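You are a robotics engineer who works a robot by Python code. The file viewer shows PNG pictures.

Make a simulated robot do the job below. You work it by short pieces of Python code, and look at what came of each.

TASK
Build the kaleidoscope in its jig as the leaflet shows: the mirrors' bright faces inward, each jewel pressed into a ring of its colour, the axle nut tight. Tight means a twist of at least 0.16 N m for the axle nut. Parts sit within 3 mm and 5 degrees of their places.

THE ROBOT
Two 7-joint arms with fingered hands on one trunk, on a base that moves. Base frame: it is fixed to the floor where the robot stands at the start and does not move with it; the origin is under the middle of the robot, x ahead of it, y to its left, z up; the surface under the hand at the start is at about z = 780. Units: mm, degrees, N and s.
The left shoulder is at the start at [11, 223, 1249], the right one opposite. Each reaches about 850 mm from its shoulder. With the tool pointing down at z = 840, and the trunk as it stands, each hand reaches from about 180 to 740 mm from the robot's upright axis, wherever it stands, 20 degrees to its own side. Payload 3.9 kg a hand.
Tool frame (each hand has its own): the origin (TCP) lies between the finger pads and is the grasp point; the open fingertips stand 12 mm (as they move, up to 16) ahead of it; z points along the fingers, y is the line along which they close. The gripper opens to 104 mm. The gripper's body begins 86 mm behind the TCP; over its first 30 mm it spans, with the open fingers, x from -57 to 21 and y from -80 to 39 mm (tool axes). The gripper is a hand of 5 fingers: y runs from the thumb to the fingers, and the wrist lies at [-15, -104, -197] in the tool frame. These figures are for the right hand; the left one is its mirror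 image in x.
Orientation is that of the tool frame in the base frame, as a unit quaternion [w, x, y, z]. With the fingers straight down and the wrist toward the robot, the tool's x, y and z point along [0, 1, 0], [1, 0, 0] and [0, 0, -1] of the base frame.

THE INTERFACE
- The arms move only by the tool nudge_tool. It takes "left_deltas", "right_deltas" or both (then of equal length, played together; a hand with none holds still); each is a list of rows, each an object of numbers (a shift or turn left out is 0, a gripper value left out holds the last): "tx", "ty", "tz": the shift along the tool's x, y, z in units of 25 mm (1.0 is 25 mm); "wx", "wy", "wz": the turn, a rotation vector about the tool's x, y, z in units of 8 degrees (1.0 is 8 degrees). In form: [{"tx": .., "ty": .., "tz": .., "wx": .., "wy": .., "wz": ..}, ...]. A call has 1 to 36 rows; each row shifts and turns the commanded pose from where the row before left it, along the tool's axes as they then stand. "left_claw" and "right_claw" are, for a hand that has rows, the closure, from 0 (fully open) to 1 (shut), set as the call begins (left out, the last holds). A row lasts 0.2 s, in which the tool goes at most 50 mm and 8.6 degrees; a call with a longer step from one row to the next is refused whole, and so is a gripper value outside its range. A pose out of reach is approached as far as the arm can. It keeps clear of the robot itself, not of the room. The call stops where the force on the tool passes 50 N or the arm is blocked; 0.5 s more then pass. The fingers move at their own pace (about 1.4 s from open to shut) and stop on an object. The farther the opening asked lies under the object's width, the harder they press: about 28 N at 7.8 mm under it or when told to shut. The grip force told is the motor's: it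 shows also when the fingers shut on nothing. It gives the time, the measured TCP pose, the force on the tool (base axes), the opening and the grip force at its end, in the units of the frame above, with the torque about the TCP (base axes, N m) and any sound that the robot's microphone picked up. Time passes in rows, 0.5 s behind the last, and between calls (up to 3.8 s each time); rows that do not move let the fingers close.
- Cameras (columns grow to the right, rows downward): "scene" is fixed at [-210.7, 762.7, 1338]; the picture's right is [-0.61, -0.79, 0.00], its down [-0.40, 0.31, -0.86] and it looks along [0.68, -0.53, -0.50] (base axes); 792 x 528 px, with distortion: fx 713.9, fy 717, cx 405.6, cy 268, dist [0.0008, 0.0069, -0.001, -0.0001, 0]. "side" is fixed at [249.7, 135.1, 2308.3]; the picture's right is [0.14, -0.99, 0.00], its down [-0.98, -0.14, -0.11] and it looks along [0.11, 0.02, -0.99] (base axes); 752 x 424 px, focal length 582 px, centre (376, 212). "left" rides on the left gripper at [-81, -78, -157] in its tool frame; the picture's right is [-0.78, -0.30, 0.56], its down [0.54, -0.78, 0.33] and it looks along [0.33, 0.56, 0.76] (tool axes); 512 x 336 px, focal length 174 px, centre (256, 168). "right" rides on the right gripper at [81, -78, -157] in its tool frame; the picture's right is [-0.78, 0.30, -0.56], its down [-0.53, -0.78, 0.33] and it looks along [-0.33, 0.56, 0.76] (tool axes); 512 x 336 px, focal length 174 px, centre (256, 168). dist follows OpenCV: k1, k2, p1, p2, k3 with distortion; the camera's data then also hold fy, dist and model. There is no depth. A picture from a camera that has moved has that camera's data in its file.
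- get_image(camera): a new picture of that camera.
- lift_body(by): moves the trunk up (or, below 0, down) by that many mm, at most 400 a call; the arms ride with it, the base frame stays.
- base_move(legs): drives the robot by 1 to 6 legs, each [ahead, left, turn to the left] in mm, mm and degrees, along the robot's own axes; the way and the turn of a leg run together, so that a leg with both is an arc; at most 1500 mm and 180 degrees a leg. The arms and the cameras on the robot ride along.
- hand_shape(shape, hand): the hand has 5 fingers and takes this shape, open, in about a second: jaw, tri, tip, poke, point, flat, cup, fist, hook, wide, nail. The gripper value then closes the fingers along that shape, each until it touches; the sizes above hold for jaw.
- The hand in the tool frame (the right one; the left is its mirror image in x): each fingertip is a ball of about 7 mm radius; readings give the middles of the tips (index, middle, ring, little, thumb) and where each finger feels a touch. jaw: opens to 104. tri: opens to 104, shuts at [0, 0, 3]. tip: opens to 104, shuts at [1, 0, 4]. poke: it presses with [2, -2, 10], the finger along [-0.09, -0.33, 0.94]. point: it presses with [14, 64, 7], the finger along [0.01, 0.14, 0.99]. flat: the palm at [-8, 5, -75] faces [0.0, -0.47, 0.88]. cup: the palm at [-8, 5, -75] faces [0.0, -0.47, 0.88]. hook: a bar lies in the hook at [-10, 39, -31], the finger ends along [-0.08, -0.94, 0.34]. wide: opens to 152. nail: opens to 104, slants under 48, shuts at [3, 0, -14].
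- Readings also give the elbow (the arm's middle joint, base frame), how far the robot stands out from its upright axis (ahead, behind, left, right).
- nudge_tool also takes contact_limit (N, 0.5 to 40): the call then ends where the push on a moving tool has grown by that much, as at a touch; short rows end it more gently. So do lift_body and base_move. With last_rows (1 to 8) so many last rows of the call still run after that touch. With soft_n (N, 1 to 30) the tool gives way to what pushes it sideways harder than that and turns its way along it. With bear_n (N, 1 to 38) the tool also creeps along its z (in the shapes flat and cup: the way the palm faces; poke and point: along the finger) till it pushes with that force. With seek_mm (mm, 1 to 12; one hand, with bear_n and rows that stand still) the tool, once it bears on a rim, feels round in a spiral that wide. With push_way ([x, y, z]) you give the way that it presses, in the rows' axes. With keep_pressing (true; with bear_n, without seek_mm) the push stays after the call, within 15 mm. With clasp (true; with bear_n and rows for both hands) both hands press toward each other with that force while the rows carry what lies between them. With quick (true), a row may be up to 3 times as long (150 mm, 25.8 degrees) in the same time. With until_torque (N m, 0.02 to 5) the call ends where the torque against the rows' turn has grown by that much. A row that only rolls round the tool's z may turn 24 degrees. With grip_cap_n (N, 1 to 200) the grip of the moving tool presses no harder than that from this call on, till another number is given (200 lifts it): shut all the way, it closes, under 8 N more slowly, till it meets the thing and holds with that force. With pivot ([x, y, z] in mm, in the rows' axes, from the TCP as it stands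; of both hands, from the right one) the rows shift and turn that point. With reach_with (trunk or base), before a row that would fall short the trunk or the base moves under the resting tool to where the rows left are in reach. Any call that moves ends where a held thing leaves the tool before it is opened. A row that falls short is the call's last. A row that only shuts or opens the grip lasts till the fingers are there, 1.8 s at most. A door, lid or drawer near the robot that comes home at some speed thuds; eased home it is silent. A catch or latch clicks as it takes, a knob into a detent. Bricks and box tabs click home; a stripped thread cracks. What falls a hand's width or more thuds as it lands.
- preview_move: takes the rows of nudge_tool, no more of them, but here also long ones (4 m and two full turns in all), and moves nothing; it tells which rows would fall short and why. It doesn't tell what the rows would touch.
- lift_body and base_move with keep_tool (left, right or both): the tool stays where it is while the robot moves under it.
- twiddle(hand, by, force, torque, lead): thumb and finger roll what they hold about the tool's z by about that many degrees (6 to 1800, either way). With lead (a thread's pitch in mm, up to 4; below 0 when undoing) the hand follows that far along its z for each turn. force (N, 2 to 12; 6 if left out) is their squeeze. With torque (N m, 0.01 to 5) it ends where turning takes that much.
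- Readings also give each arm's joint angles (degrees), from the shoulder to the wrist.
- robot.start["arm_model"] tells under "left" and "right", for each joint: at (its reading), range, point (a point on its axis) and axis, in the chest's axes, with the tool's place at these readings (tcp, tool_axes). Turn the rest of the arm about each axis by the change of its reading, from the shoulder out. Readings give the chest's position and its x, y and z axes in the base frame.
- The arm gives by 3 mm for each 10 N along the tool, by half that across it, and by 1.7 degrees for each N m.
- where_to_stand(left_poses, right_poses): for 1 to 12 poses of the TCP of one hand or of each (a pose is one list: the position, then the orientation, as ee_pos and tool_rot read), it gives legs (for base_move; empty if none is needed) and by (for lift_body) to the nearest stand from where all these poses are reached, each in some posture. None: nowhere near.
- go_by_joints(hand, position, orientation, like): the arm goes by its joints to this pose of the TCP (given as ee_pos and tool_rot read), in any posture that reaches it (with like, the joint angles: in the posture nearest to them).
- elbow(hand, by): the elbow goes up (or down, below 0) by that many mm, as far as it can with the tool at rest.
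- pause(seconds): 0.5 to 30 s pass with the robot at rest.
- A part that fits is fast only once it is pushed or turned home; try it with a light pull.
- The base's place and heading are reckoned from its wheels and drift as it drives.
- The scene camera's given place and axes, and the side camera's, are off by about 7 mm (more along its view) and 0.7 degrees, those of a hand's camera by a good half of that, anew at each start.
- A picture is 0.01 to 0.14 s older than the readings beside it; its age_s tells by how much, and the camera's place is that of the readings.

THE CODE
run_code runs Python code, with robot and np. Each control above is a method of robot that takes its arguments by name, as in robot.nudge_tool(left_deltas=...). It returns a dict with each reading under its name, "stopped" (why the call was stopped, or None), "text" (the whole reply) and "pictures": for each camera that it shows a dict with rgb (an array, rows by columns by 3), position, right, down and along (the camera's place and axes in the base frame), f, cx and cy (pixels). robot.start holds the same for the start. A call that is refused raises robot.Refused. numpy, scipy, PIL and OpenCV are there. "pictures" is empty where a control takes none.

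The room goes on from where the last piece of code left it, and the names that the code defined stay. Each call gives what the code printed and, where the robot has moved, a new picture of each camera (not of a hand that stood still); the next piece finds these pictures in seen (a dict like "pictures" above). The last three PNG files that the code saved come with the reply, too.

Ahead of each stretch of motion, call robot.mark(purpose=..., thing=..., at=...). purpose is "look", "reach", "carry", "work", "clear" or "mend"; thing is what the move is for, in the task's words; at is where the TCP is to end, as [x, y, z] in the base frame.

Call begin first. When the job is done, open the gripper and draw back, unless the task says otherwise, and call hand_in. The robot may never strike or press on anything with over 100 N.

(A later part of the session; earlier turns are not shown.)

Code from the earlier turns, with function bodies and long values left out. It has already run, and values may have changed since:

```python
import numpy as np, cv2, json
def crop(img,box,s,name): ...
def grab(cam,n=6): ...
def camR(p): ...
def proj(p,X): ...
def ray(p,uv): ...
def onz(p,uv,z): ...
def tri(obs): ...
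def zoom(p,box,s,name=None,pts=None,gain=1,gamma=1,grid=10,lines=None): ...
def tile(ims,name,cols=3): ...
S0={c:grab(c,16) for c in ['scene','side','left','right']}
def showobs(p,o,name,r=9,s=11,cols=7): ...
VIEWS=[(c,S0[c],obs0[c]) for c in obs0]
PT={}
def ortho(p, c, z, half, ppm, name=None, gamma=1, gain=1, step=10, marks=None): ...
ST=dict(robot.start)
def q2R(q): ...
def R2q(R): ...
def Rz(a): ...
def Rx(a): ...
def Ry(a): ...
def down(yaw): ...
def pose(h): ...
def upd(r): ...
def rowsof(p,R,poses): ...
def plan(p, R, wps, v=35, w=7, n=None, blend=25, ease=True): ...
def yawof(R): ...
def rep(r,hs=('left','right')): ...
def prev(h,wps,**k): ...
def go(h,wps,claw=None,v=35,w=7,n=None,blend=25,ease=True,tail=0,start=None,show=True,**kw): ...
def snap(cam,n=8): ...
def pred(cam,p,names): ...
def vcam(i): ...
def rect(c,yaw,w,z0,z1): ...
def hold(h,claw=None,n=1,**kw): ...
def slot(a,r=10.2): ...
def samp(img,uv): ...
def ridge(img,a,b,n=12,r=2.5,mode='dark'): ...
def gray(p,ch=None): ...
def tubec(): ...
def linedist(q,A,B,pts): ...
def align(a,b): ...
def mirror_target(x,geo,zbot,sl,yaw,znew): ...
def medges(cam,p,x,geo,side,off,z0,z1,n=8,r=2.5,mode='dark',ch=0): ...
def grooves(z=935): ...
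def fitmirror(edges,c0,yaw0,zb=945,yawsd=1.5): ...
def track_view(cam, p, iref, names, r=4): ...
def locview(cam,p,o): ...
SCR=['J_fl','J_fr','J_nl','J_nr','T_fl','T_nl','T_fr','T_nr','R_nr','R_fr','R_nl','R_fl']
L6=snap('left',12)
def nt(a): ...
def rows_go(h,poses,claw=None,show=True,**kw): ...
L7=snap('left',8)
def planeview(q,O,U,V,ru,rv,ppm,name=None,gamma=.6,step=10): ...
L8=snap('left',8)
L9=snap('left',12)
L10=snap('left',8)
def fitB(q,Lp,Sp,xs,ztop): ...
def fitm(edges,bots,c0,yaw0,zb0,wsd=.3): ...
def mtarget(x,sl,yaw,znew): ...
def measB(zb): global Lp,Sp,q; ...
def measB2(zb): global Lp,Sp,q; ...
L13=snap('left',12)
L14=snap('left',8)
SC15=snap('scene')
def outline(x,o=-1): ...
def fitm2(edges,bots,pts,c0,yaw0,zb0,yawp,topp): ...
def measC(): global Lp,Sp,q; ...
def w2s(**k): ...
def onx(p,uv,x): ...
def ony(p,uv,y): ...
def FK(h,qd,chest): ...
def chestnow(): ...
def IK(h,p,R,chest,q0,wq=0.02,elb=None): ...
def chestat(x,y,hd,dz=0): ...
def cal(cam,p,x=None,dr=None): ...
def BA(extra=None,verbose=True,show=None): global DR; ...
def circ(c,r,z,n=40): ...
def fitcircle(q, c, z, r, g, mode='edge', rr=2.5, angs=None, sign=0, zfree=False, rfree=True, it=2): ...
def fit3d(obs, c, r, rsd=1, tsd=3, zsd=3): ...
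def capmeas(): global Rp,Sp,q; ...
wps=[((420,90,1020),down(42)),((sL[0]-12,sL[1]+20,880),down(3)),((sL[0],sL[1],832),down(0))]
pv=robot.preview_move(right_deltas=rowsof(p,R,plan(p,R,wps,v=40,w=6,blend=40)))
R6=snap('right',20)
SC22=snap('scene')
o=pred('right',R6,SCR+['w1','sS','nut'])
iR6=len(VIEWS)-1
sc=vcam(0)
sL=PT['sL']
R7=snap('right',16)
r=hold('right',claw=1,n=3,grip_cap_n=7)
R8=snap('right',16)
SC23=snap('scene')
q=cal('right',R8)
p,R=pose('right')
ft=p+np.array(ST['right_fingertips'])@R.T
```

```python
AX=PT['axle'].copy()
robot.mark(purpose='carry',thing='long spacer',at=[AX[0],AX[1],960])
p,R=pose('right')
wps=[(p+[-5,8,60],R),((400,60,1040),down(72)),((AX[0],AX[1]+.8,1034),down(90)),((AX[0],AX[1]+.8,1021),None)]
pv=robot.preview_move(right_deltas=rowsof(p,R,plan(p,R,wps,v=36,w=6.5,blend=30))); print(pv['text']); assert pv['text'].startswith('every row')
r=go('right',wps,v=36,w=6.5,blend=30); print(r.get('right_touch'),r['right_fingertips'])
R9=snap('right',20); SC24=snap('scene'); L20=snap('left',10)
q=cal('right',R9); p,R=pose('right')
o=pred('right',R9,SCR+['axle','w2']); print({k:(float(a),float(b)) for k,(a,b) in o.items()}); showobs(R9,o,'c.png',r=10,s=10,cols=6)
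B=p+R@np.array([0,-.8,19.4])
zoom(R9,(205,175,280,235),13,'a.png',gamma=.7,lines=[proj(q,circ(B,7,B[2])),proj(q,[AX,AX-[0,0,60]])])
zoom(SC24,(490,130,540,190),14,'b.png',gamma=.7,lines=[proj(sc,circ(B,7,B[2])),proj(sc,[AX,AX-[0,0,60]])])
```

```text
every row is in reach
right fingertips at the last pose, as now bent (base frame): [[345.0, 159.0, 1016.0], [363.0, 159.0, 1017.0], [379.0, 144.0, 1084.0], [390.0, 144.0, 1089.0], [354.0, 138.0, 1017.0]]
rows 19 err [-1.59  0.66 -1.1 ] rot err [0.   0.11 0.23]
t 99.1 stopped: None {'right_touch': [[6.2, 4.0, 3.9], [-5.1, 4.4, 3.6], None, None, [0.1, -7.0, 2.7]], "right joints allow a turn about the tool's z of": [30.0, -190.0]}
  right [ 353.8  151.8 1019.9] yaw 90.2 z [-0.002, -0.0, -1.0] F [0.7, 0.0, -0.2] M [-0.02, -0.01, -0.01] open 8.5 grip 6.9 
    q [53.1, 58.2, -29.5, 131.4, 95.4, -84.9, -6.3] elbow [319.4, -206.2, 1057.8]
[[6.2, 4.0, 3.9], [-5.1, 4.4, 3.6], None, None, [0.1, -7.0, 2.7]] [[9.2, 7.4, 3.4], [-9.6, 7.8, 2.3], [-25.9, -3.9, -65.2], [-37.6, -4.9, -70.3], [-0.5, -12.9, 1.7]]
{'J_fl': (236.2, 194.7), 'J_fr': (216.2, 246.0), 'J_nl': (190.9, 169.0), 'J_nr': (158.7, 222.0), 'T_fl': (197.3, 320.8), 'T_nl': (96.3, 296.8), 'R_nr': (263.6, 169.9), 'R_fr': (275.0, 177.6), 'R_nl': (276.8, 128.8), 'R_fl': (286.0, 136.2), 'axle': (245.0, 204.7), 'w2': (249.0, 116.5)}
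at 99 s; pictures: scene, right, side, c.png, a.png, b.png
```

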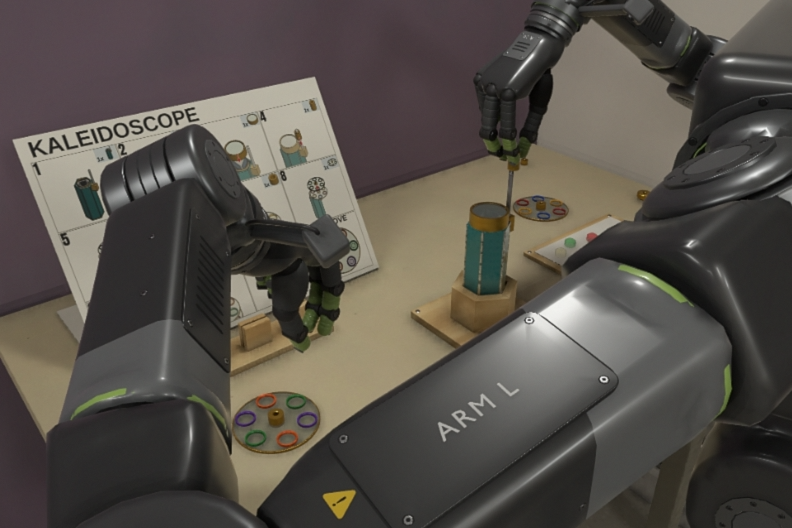

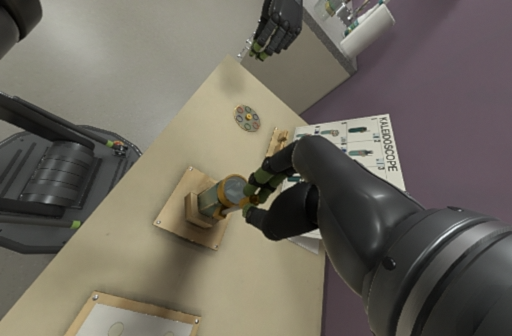

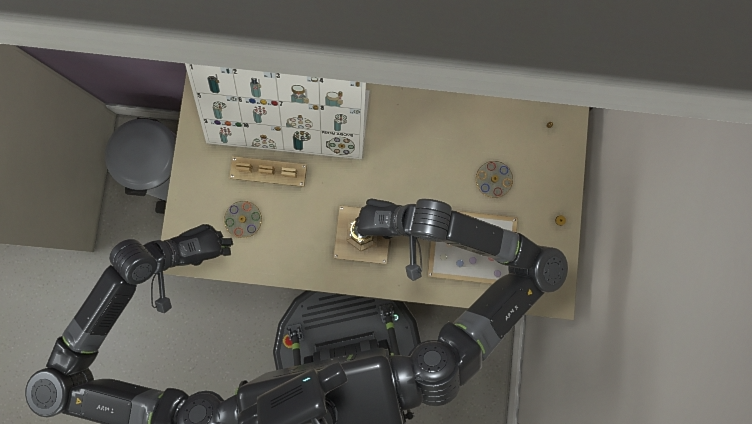

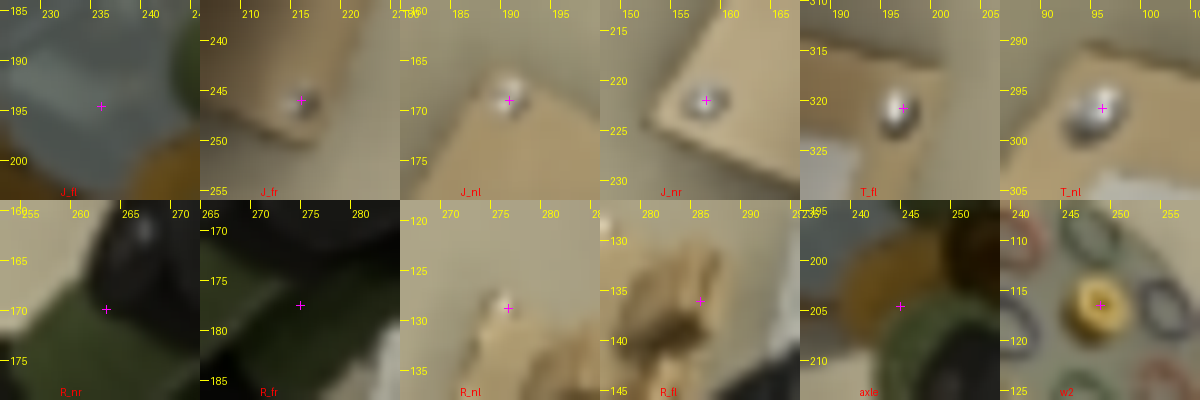

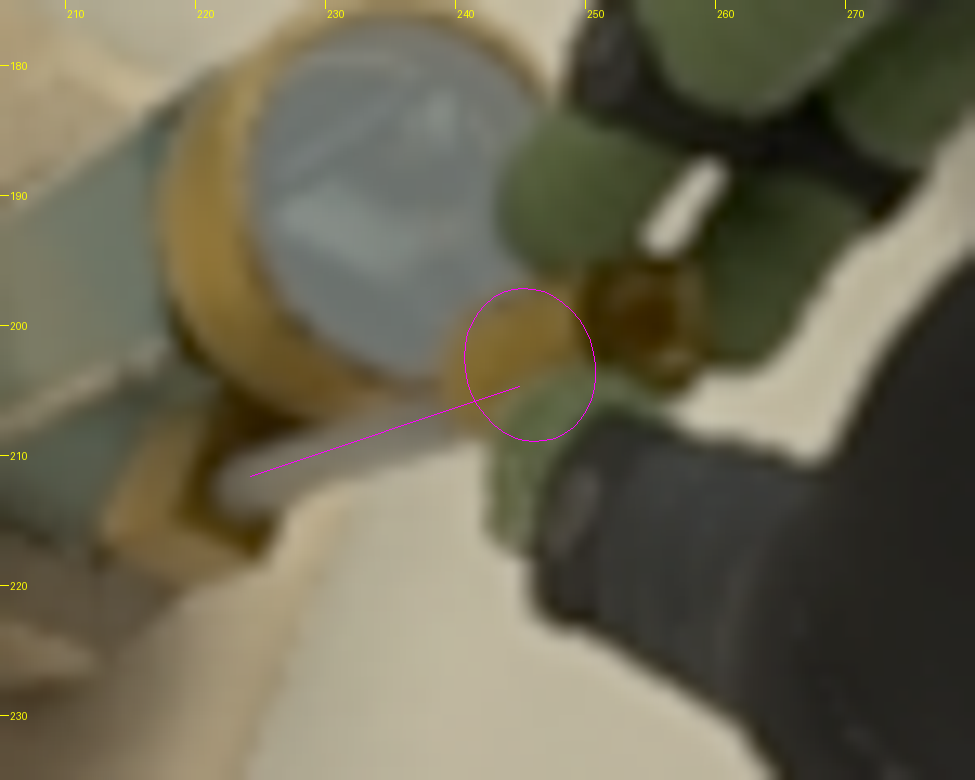

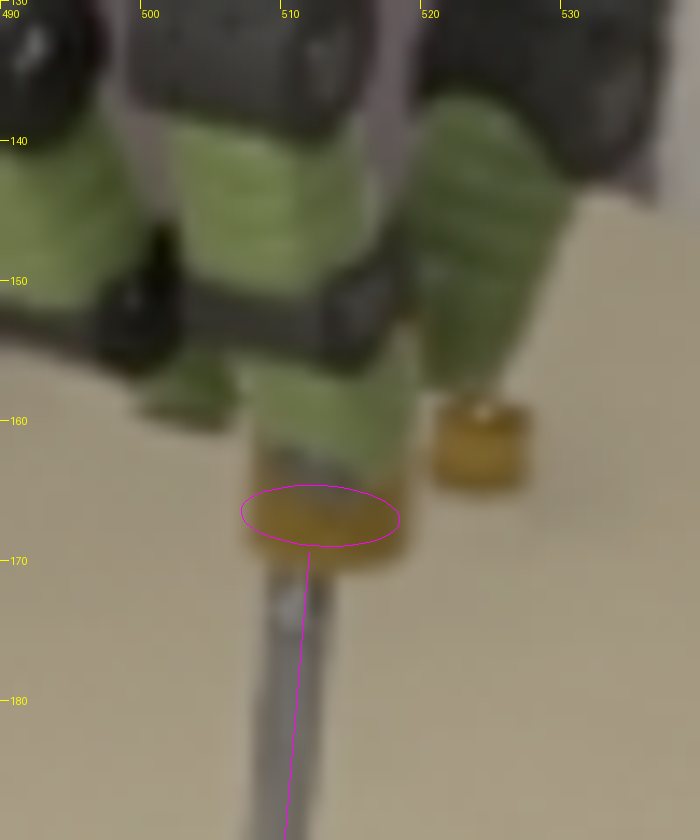

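```python
VIEWS.append(('right',R9,{'J_fr':(216.2,246.4),'J_nl':(190.9,169.0),'J_nr':(158.7,222.3),'T_fl':(196.9,321.3),'T_nl':(95.8,297.3),'w2':(248.8,116.4),'R_nl':(276.7,128.8)})); iR9=len(VIEWS)-1
BA(show=['axle']); sc=vcam(0); q=vcam(iR9); TUBE=tubec(); AX=PT['axle'].copy()
def cylmid(q,img,c,r,zs,rr=2.0):
    # silhouette midpoints of an upright cylinder; returns points and half widths in mm
    out=[];hw=[]; img=img.astype(float)
    for z in zs:
        C=np.array([c[0],c[1],z]); d=C-q['position']; h=np.array([-d[1],d[0],0]); h/=np.linalg.norm(h)
        e=[]
        for sg in(-1,1):
            s=sg*r+np.arange(-rr,rr+.01,.05)
            pr=np.stack([np.mean([samp(img[...,ch],proj(q,C+[0,0,dz]+s[:,None]*h)) for dz in(-1,0,1)],0) for ch in range(3)],1)
            e.append(s[np.argmax(np.linalg.norm(np.gradient(pr,axis=0),axis=1))])
        out.append((e[0]+e[1])/2); hw.append((e[1]-e[0])/2)
    return h[:2],np.array(out),np.array(hw)
print('axle then',cylmid(sc,S0['scene']['rgb'],AX,2.5,[945,955,975,985,990]))
print('axle after cap',cylmid(sc,SC22['rgb'],AX,2.5,[945,955,975,985,990]))
print('axle now',cylmid(sc,SC24['rgb'],AX,2.5,[945,955,975,985,990]))
print('axle right cam',cylmid(q,R9['rgb'],AX,2.5,[945,950,960,970,975]))
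print('spacer scene',cylmid(sc,SC24['rgb'],AX+[-2,0,0],7,[998,999,1000,1001]))
ql=locview('left',L20,track_view('left',L20,12,SCR+['w2']))
print('axle left',cylmid(ql,L20['rgb'],AX,2.5,[965,975,985,990]))
print('spacer left',cylmid(ql,L20['rgb'],AX+[-3,0,0],7,[1000,1002,1004]))
u,v=proj(ql,[AX])[0]
tile([ortho(q,AX,998,16,20,step=2,gamma=.7,marks=[AX[:2]]),ortho(q,AX,1021,16,20,step=2,gamma=.5,marks=[AX[:2]]),zoom(L20,(u-20,0,u+20,v+20),14,pts=[(u,v)])],'a.png')
```

```text
scene [ 4.7  -0.35 -7.12  0.19 -0.09  0.18] [1.42 2.03 1.66 0.07 0.08 0.07]
side [ 0.4  -3.85 -8.08 -0.13 -0.08 -0.3 ] [2.6  3.16 2.63 0.12 0.1  0.09]
left [ 1.34  2.59  7.54  0.34 -0.21  0.29] [1.24 0.87 1.58 0.07 0.07 0.08]
right [-0.52 -1.18 -2.84  0.16 -0.04  0.08] [1.26 1.04 1.68 0.09 0.09 0.09]
drift [ 0.03  2.96 -0.06] [0.7  0.88 0.08]
 view 12 left [-0.08 -0.48  0.27 -0.02  0.07 -0.03]
 view 13 right [-0.17 -0.12  0.4  -0.04  0.01  0.07]
 view 14 right [-0.18  0.06 -0.03  0.02  0.03 -0.02]
 view 15 right [-0.05 -0.02  0.21 -0.   -0.01 -0.  ]
axle [355.6 150.1 996.2] [0.6 0.6 2.1]
rms 0.14217820115607702
[(7, 'left', 'H5', array([ 0.06, -0.88]))]
axle then (array([0.73, 0.68]), array([ 0.2 ,  0.05, -0.02,  1.3 , -0.32]), array([2.9 , 3.1 , 2.93, 1.8 , 1.17]))
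axle after cap (array([0.73, 0.68]), array([0.88, 0.68, 0.4 , 0.5 , 0.43]), array([2.67, 2.62, 3.05, 2.75, 3.13]))
axle now (array([0.73, 0.68]), array([0.85, 0.68, 0.4 , 0.48, 0.45]), array([2.7 , 2.62, 3.05, 2.73, 3.05]))
axle right cam (array([-0.68,  0.73]), array([-0.87, -0.45, -0.42,  0.58, -0.37]), array([3.63, 3.1 , 2.93, 3.93, 2.88]))
spacer scene (array([0.73, 0.68]), array([-0.1, -0.1, -0.1, -0.1]), array([7.  , 7.05, 7.05, 7.05]))
view 6 [-0.19  0.52 -0.42  0.04  0.01 -0.02] cost 2.0
axle left (array([0.88, 0.47]), array([0.65, 0.43, 0.28, 0.78]), array([3.1 , 3.13, 1.07, 3.33]))
spacer left (array([0.89, 0.46]), array([0.55, 0.73, 0.85]), array([7.15, 7.12, 7.1 ]))
at 99 s; pictures: a.png
```

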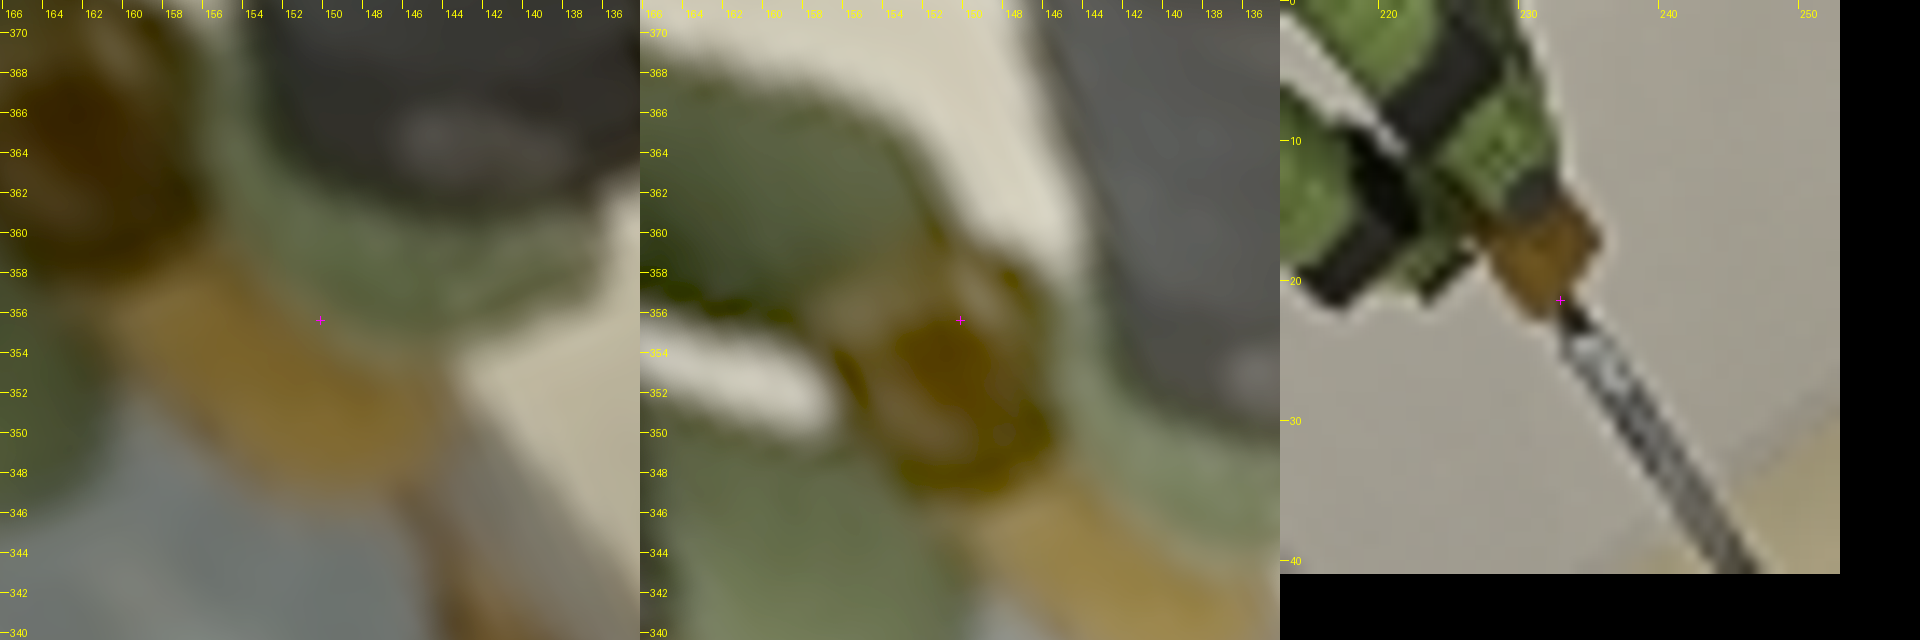

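```python
AX=np.array([356.2,150.1,996.2])
p,R=pose('right'); p1=p+[2.7,-.7,0]
r=rows_go('right',[(p1,R)]+[(p1+[0,0,-k],R) for k in (1.5,3,5,8,12,16)],contact_limit=3)
Rp=snap('right',12); Sp=snap('scene')
tile([zoom(Rp,(205,175,280,235),11,gamma=.7),zoom(Sp,(490,140,540,200),11,gamma=.7)],'a.png')
```

```text
err [-0.3 -1.4  0. ]
t 101.1 stopped: None {'right_touch': [[4.3, 4.7, 3.9], [-4.7, 4.9, 3.0], None, None, [-1.1, -7.5, 1.7]], "right joints allow a turn about the tool's z of": [30.0, -190.0]}
  right [ 356.2  149.7 1003.9] yaw 90.2 z [-0.002, -0.0, -1.0] F [-0.5, 1.2, 0.4] M [0.02, -0.05, 0.0] open 7.3 grip 6.9 
    q [50.2, 59.1, -29.8, 131.5, 93.8, -82.9, -8.1] elbow [311.7, -212.0, 1054.3]
at 101 s; pictures: scene, right, side, a.png
```

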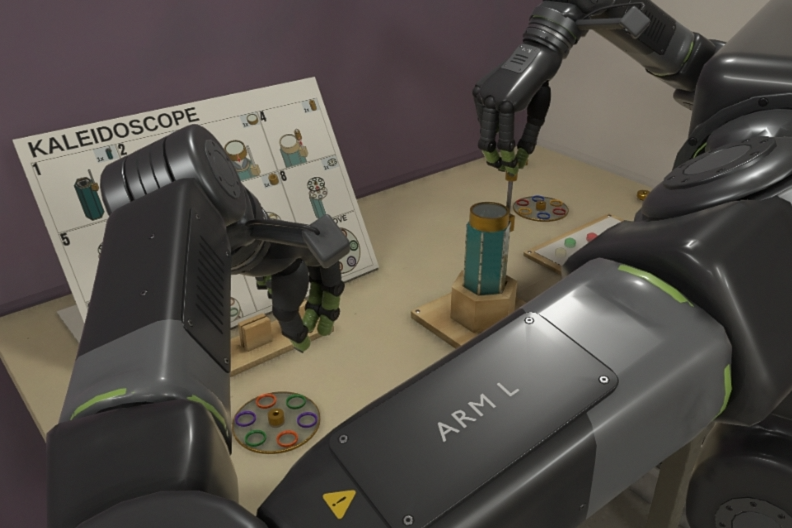

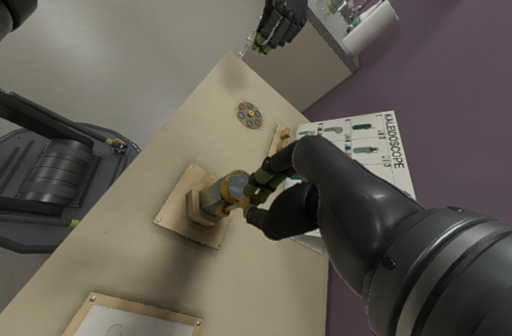

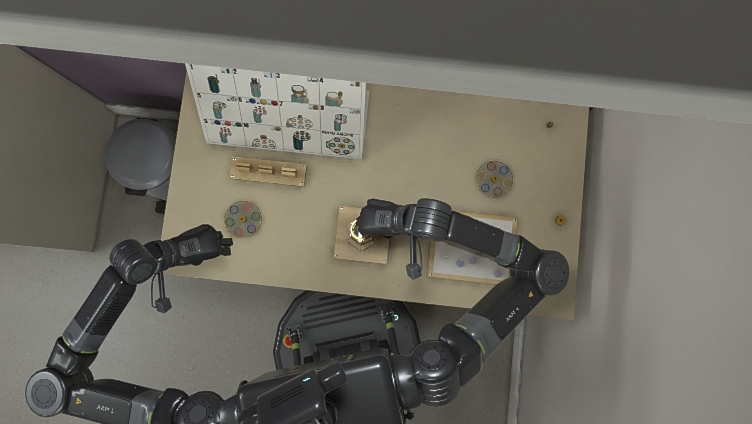

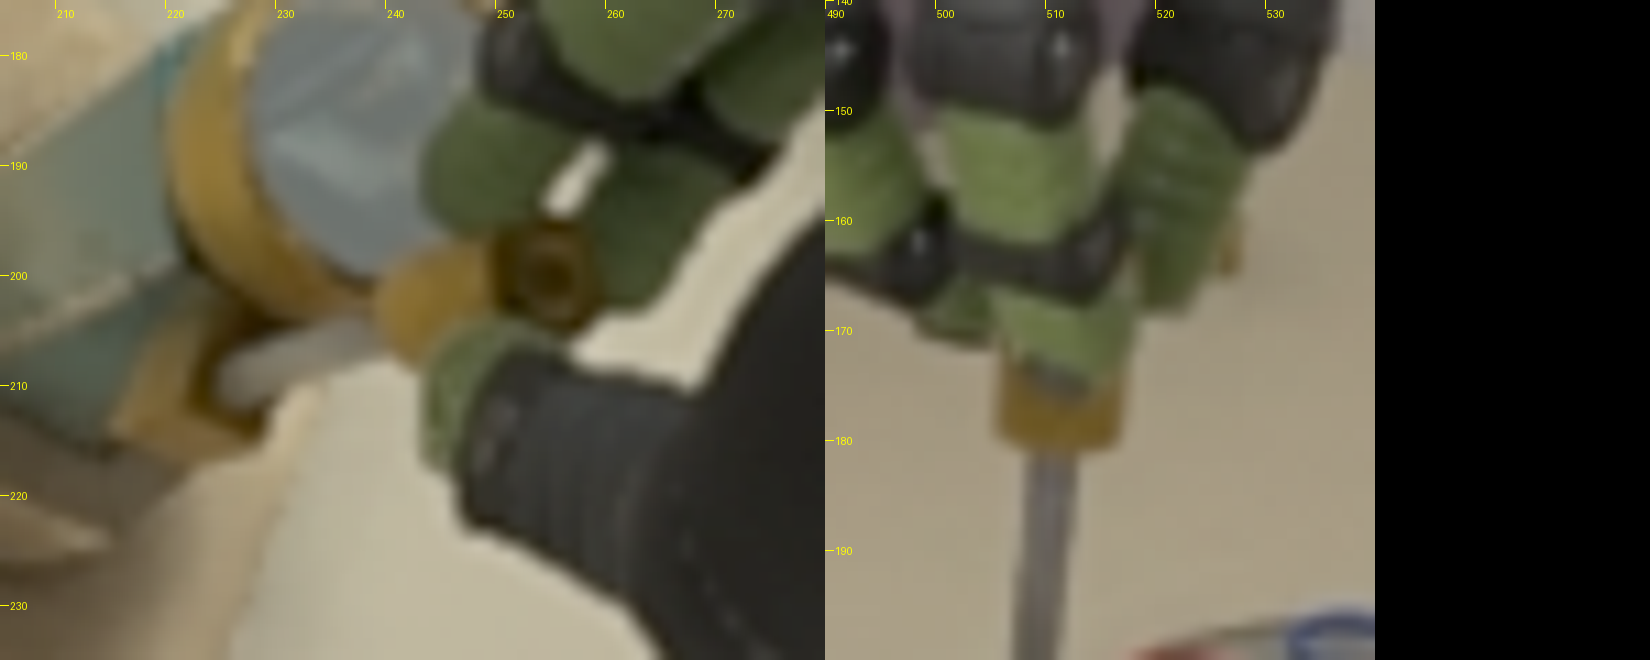

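```python
p,R=pose('right'); p1=p+[0.2,.8,0]
r=rows_go('right',[(p1+[0,0,-k],R) for k in np.linspace(5,p[2]-962.5,8)],contact_limit=4)
assert r['stopped'] is None
p,R=pose('right')
robot.mark(purpose='clear',thing='long spacer',at=[358,146,1018])
r=rows_go('right',[(p,R)]*2+[(p+[0,0,6],R),(p+[0,0,22],R),(p+[0,0,42],R),(p+[2,-3,56],R)],claw=0.68)
Rp=snap('right',16); Sp=snap('scene')
tile([zoom(Rp,(205,175,280,235),11,gamma=.7),zoom(Sp,(465,160,535,240),9,gamma=.7,pts=proj(sc,[(AX[0]-4.9,AX[1]+5,z) for z in (933,955,960)]))],'a.png')
w1=PT['w1']; print(w1)
q6=vcam(iR6); ortho(q6,w1,786,55,8,'b.png',gamma=.8)
```

```text
err [0.7 0.  0.1]
t 103.2 stopped: None {'right_touch': [[5.0, 4.2, 4.0], [-4.9, 5.5, 3.2], None, None, [-0.5, -6.7, 2.5]], "right joints allow a turn about the tool's z of": [30.0, -190.0]}
  right [357.1 150.5 962.6] yaw 90.2 z [-0.002, -0.0, -1.0] F [-0.3, -0.9, 0.6] M [-0.01, -0.03, 0.01] open 7.3 grip 6.9 
    q [43.3, 60.2, -31.6, 132.0, 88.6, -77.8, -11.4] elbow [295.2, -221.5, 1042.4]
err [-0.9  0.8  0. ]
t 105.8 stopped: None {"right joints allow a turn about the tool's z of": [40.0, -180.0]}
  right [ 358.2  148.3 1018.6] yaw 90.2 z [0.0, 0.0, -1.0] F [0.3, -0.1, 0.0] M [0.03, 0.01, -0.01] open 34.6 grip 0.1 
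    q [52.7, 58.8, -29.1, 130.8, 95.8, -84.7, -7.5] elbow [315.5, -207.2, 1059.9]
[ 549.68 -141.08  794.62]
at 106 s; pictures: scene, right, side, a.png, b.png
```

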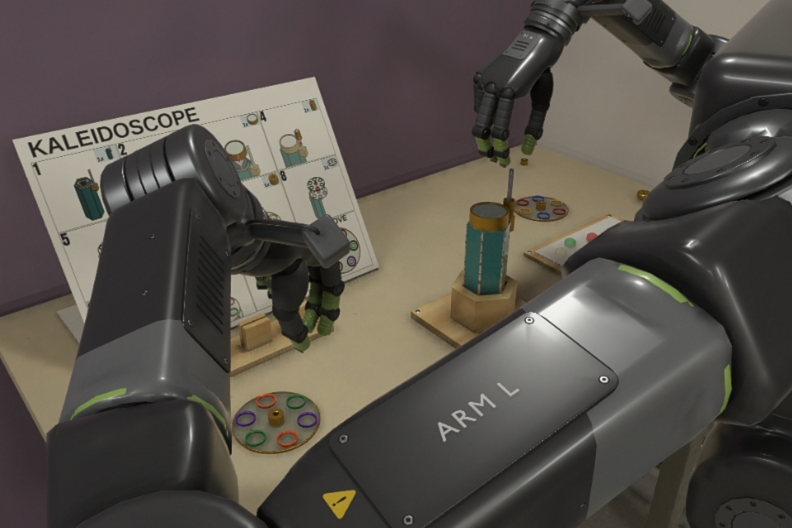

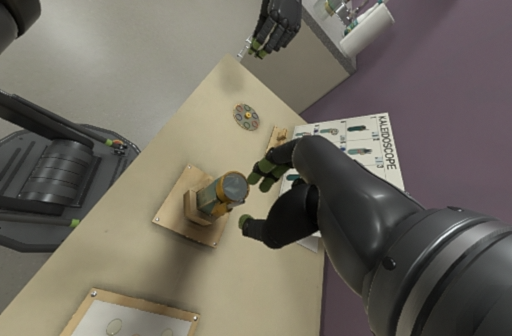

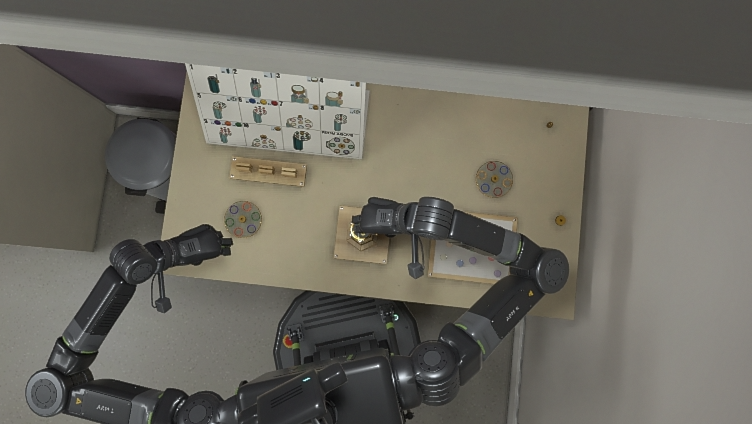

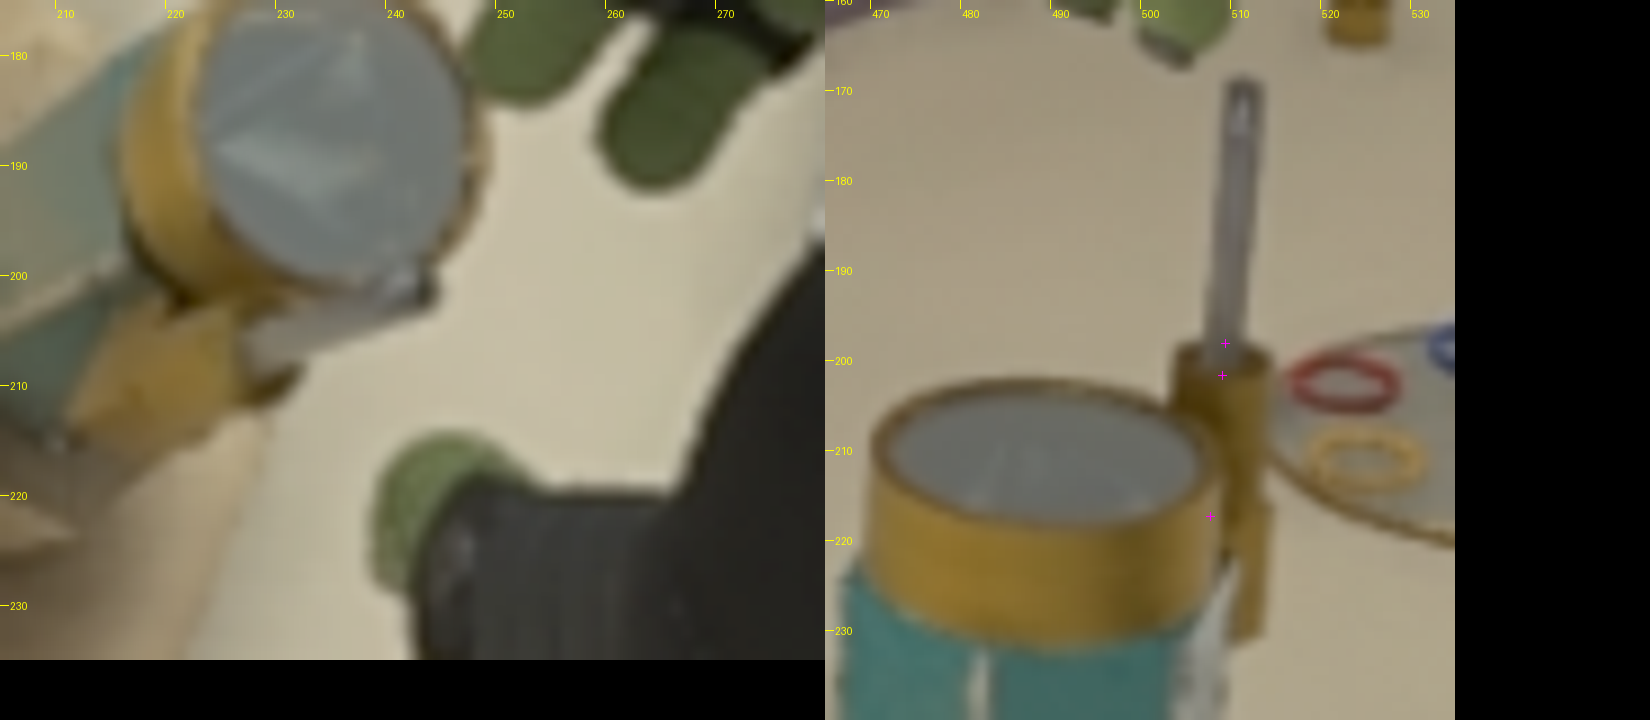

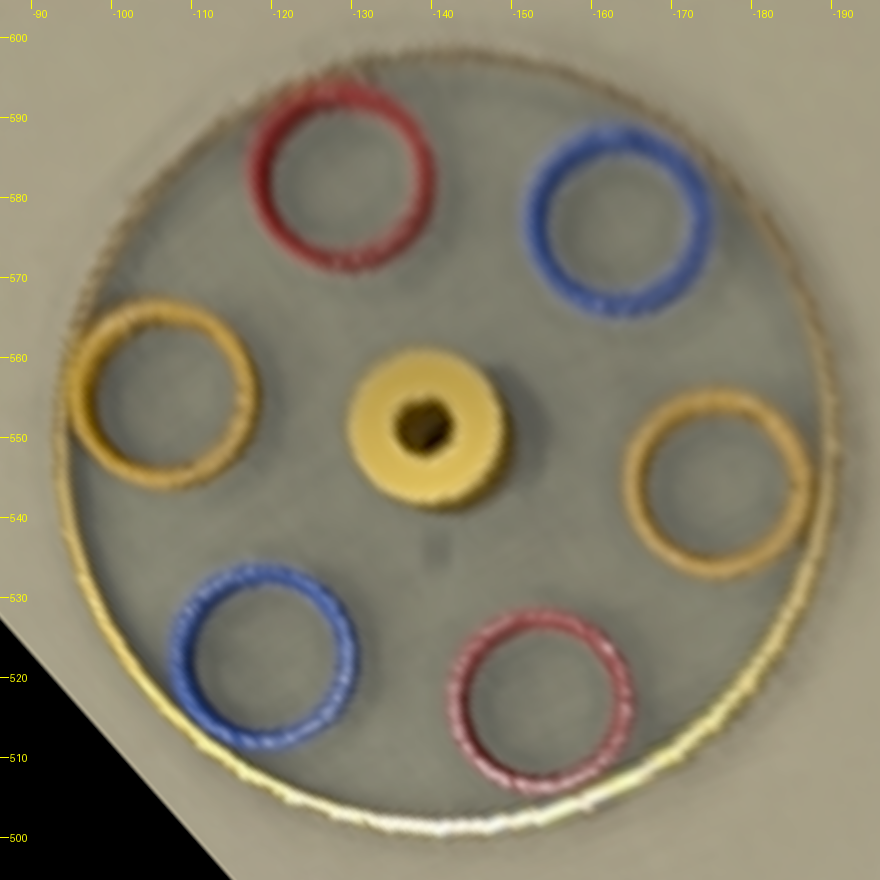

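```python
for p_ in (L10,L14,L13,L9,L6,L7,L8): p_['pre']=True
q2=vcam(5); q10=cal('left',L10); q14=cal('left',L14)
BR,e=tri([(sc,(379,267.3)),(q2,(388.3,129.3)),(q10,(444,110))]); print(BR,e)
BL,e=tri([(sc,(106.5,378)),(vcam(1),(206,142.8))]); print(BL,e)
TL,e=tri([(sc,(13,139.5)),(q2,(69,143.5)),(q10,(99.5,114))]); print(TL,e)
U=(BR-BL); U[2]=0; U/=np.linalg.norm(U); V=BL-TL; V-=U*(V@U); H=np.linalg.norm(V); V/=H; W=(BR-BL)@U; print(U,V,W,H)
planeview(q10,BR,U,V,(-W+100,0),(-H+20,0),4.5,'a.png',gamma=1.2,step=1000)
planeview(cal('scene',SC15),BR,U,V,(-W,0),(-H,0),3.6,'b.png',gamma=.8,step=1000)
```

```text
[552.44 217.64 787.71] [array([-0.72,  0.03]), array([-0.17, -1.08]), array([1.29, 1.13])]
[541.78 634.48 786.51] [array([-0.99, -0.14]), array([0.37, 0.25])]
[ 691.83  638.53 1045.84] [array([-0.06, -0.31]), array([0.32, 0.19]), array([-0.07, -0.04])]
[ 0.03 -1.    0.  ] [-0.5  -0.01 -0.87] 416.98130643370746 299.6410512019382
at 106 s; pictures: a.png, b.png
```

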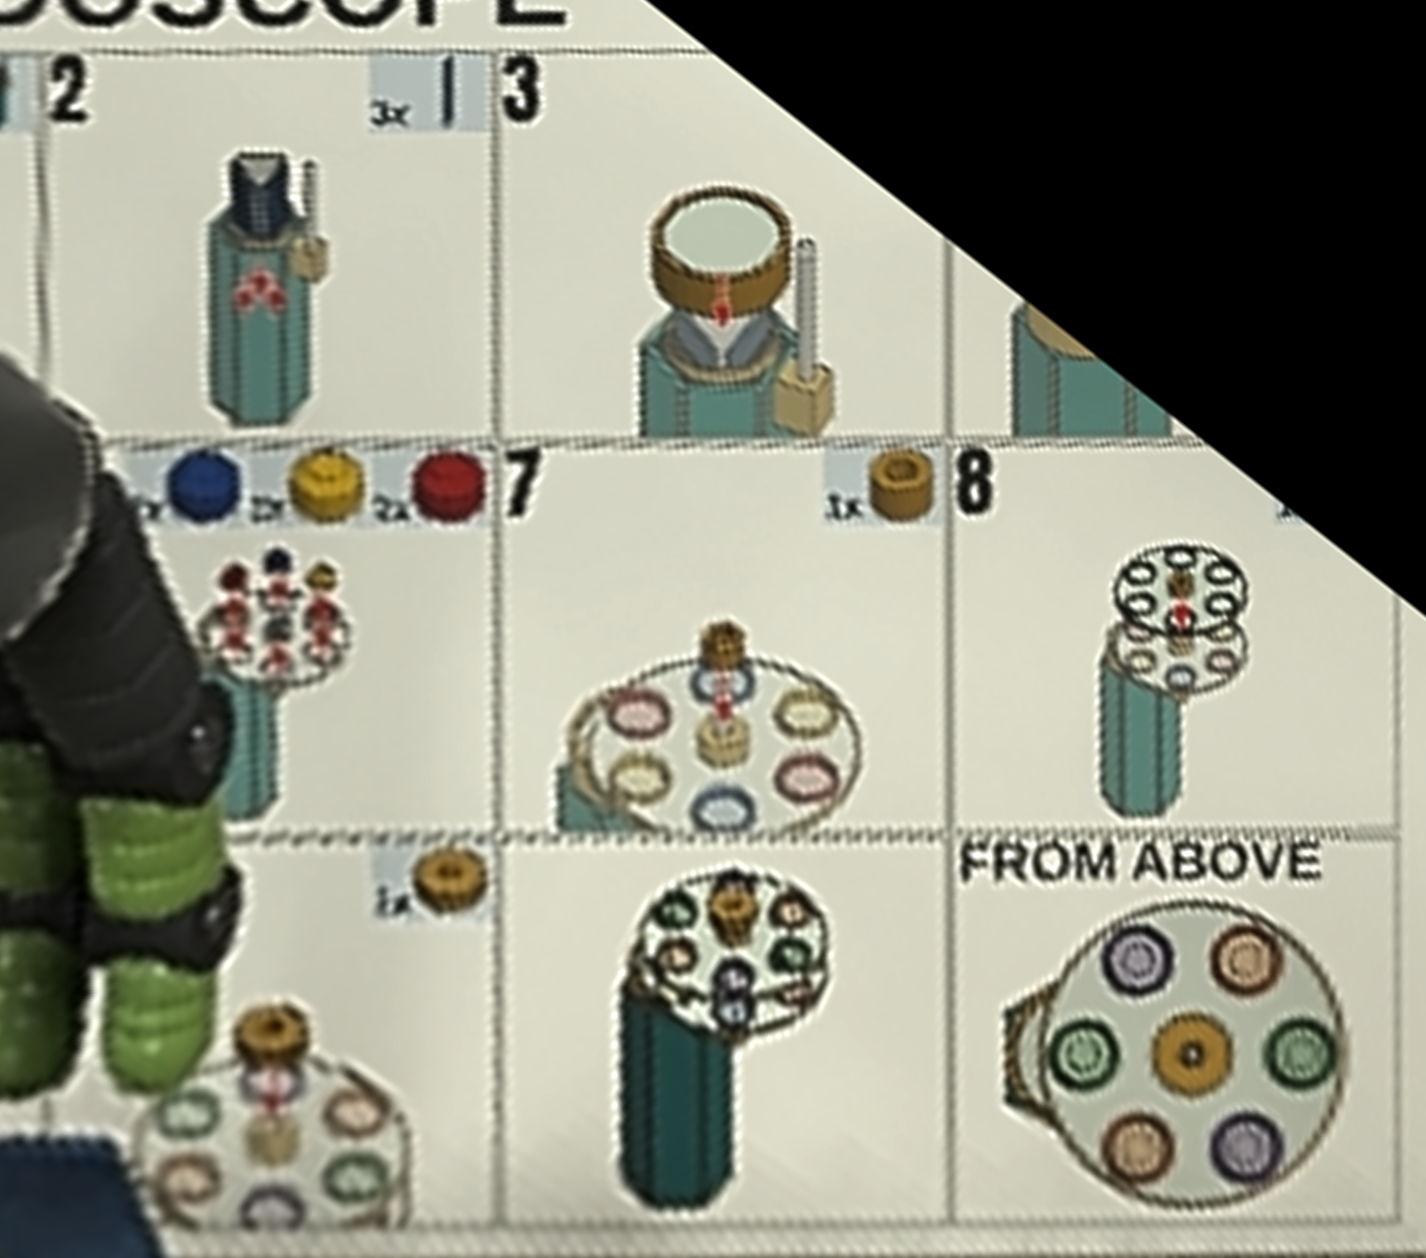

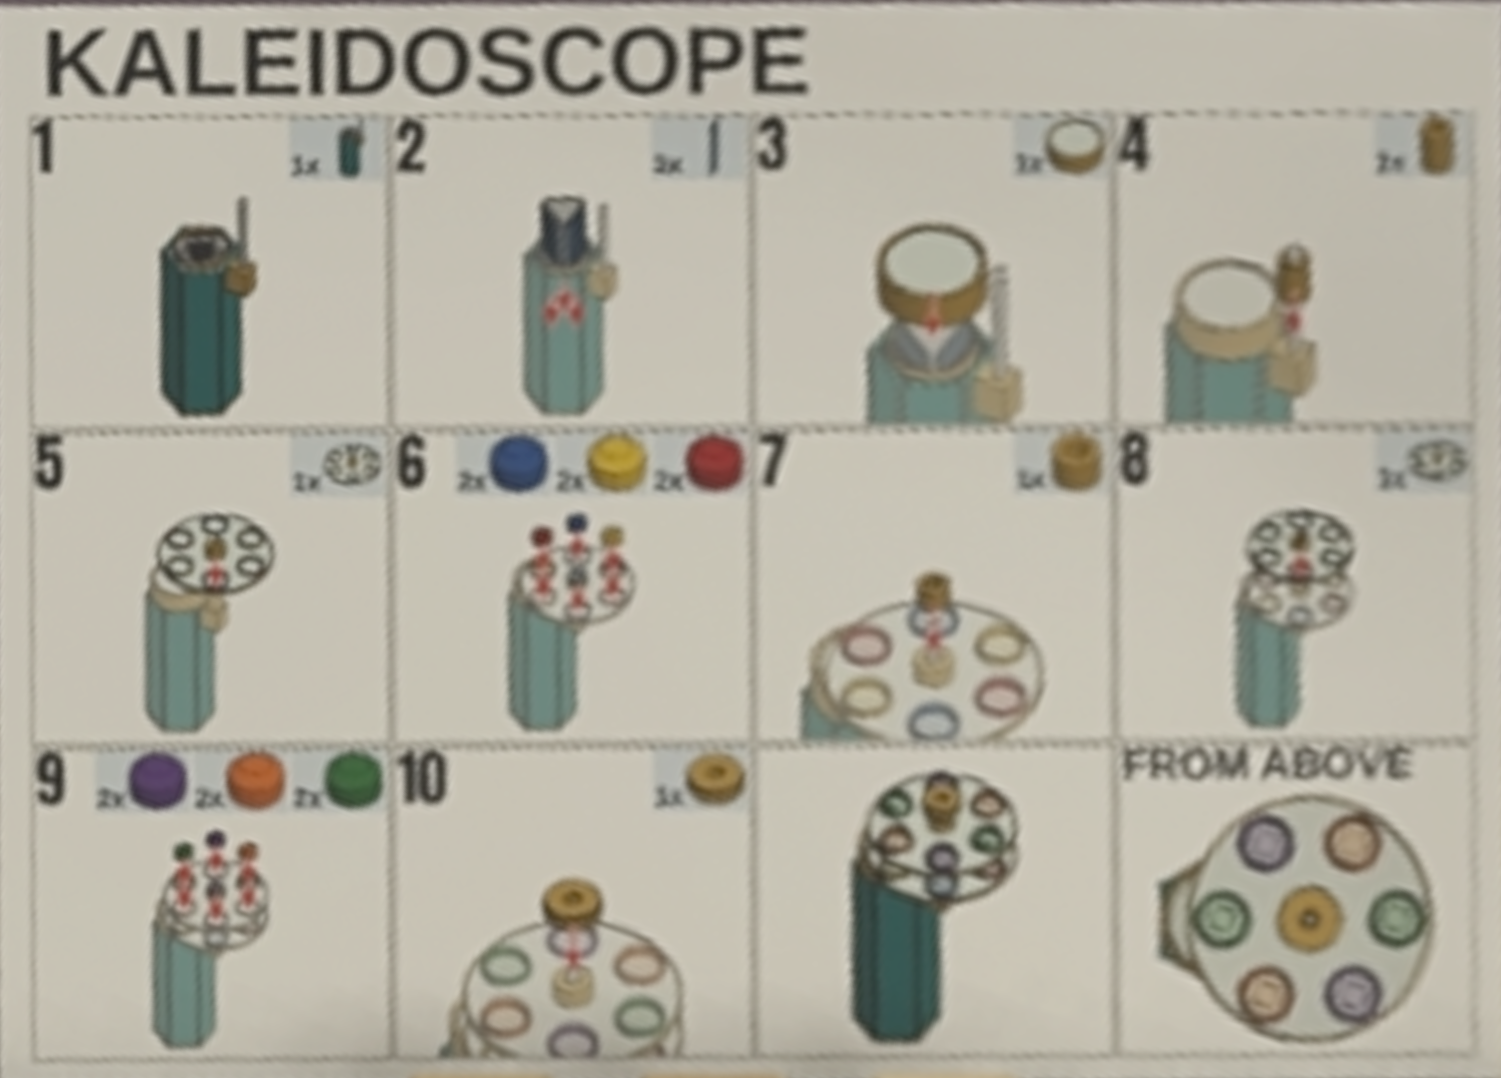

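```python
w1=PT['w1'].copy(); ps=50.5; ey=nt(ps)[0]
tg=w1-2.3*ey
robot.mark(purpose='reach',thing='first wheel',at=[tg[0],tg[1],795])
wps=[((410,70,1018),down(80)),((tg[0]-8,tg[1]+12,865),down(ps)),((tg[0],tg[1],815),None)]
p,R=pose('right'); pv=robot.preview_move(right_deltas=rowsof(p,R,plan(p,R,wps,v=38,w=6,blend=35))); print(pv['text']); assert pv['text'].startswith('every row')
r=go('right',wps,claw=0.765,v=38,w=6,blend=35); print(r['right_fingertips'])
R10=snap('right',20); SC25=snap('scene')
q=cal('right',R10); p,R=pose('right'); ft=p+np.array(ST['right_fingertips'])@R.T
zoom(R10,(195,150,295,260),9,'a.png',pts=proj(q,ft),gamma=.7,lines=[proj(q,circ(w1,9.3,w1[2]))])
ortho(q,w1,786.5,55,8,'b.png',gamma=.8,marks=[circ(w1,35,786)])
o=pred('right',R10,SCR+['sS','nut']); print({k:(float(a),float(b)) for k,(a,b) in o.items()}); showobs(R10,o,'c.png',r=14,s=8,cols=6)
```

```text
every row is in reach
right fingertips at the last pose, as now bent (base frame): [[557.0, -120.0, 812.0], [570.0, -132.0, 813.0], [563.0, -165.0, 871.0], [571.0, -173.0, 878.0], [533.0, -163.0, 813.0]]
rows 14 err [-0.22 -0.75  1.8 ] rot err [ 0.21 -0.44 -0.27]
t 109.8 stopped: None {"right joints allow a turn about the tool's z of": [10.0, -130.0]}
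  right [ 548.  -143.6  816.8] yaw 50.2 z [0.008, 0.004, -1.0] F [0.0, 0.3, 0.3] M [0.0, -0.03, -0.01] open 24.9 grip 0.2 
    q [19.2, 85.1, -38.0, 84.6, 117.9, -39.7, -52.0] elbow [219.1, -297.0, 1126.5]
[[8.3, 19.1, 4.4], [-9.2, 20.6, 4.3], [-25.6, -7.3, -54.9], [-36.8, -7.2, -61.6], [0.3, -19.5, 3.3]]
{'T_fl': (122.6, 88.3), 'T_fr': (158.0, 306.4), 'sS': (347.6, 257.7)}
at 110 s; pictures: scene, right, side, a.png, b.png, c.png
```

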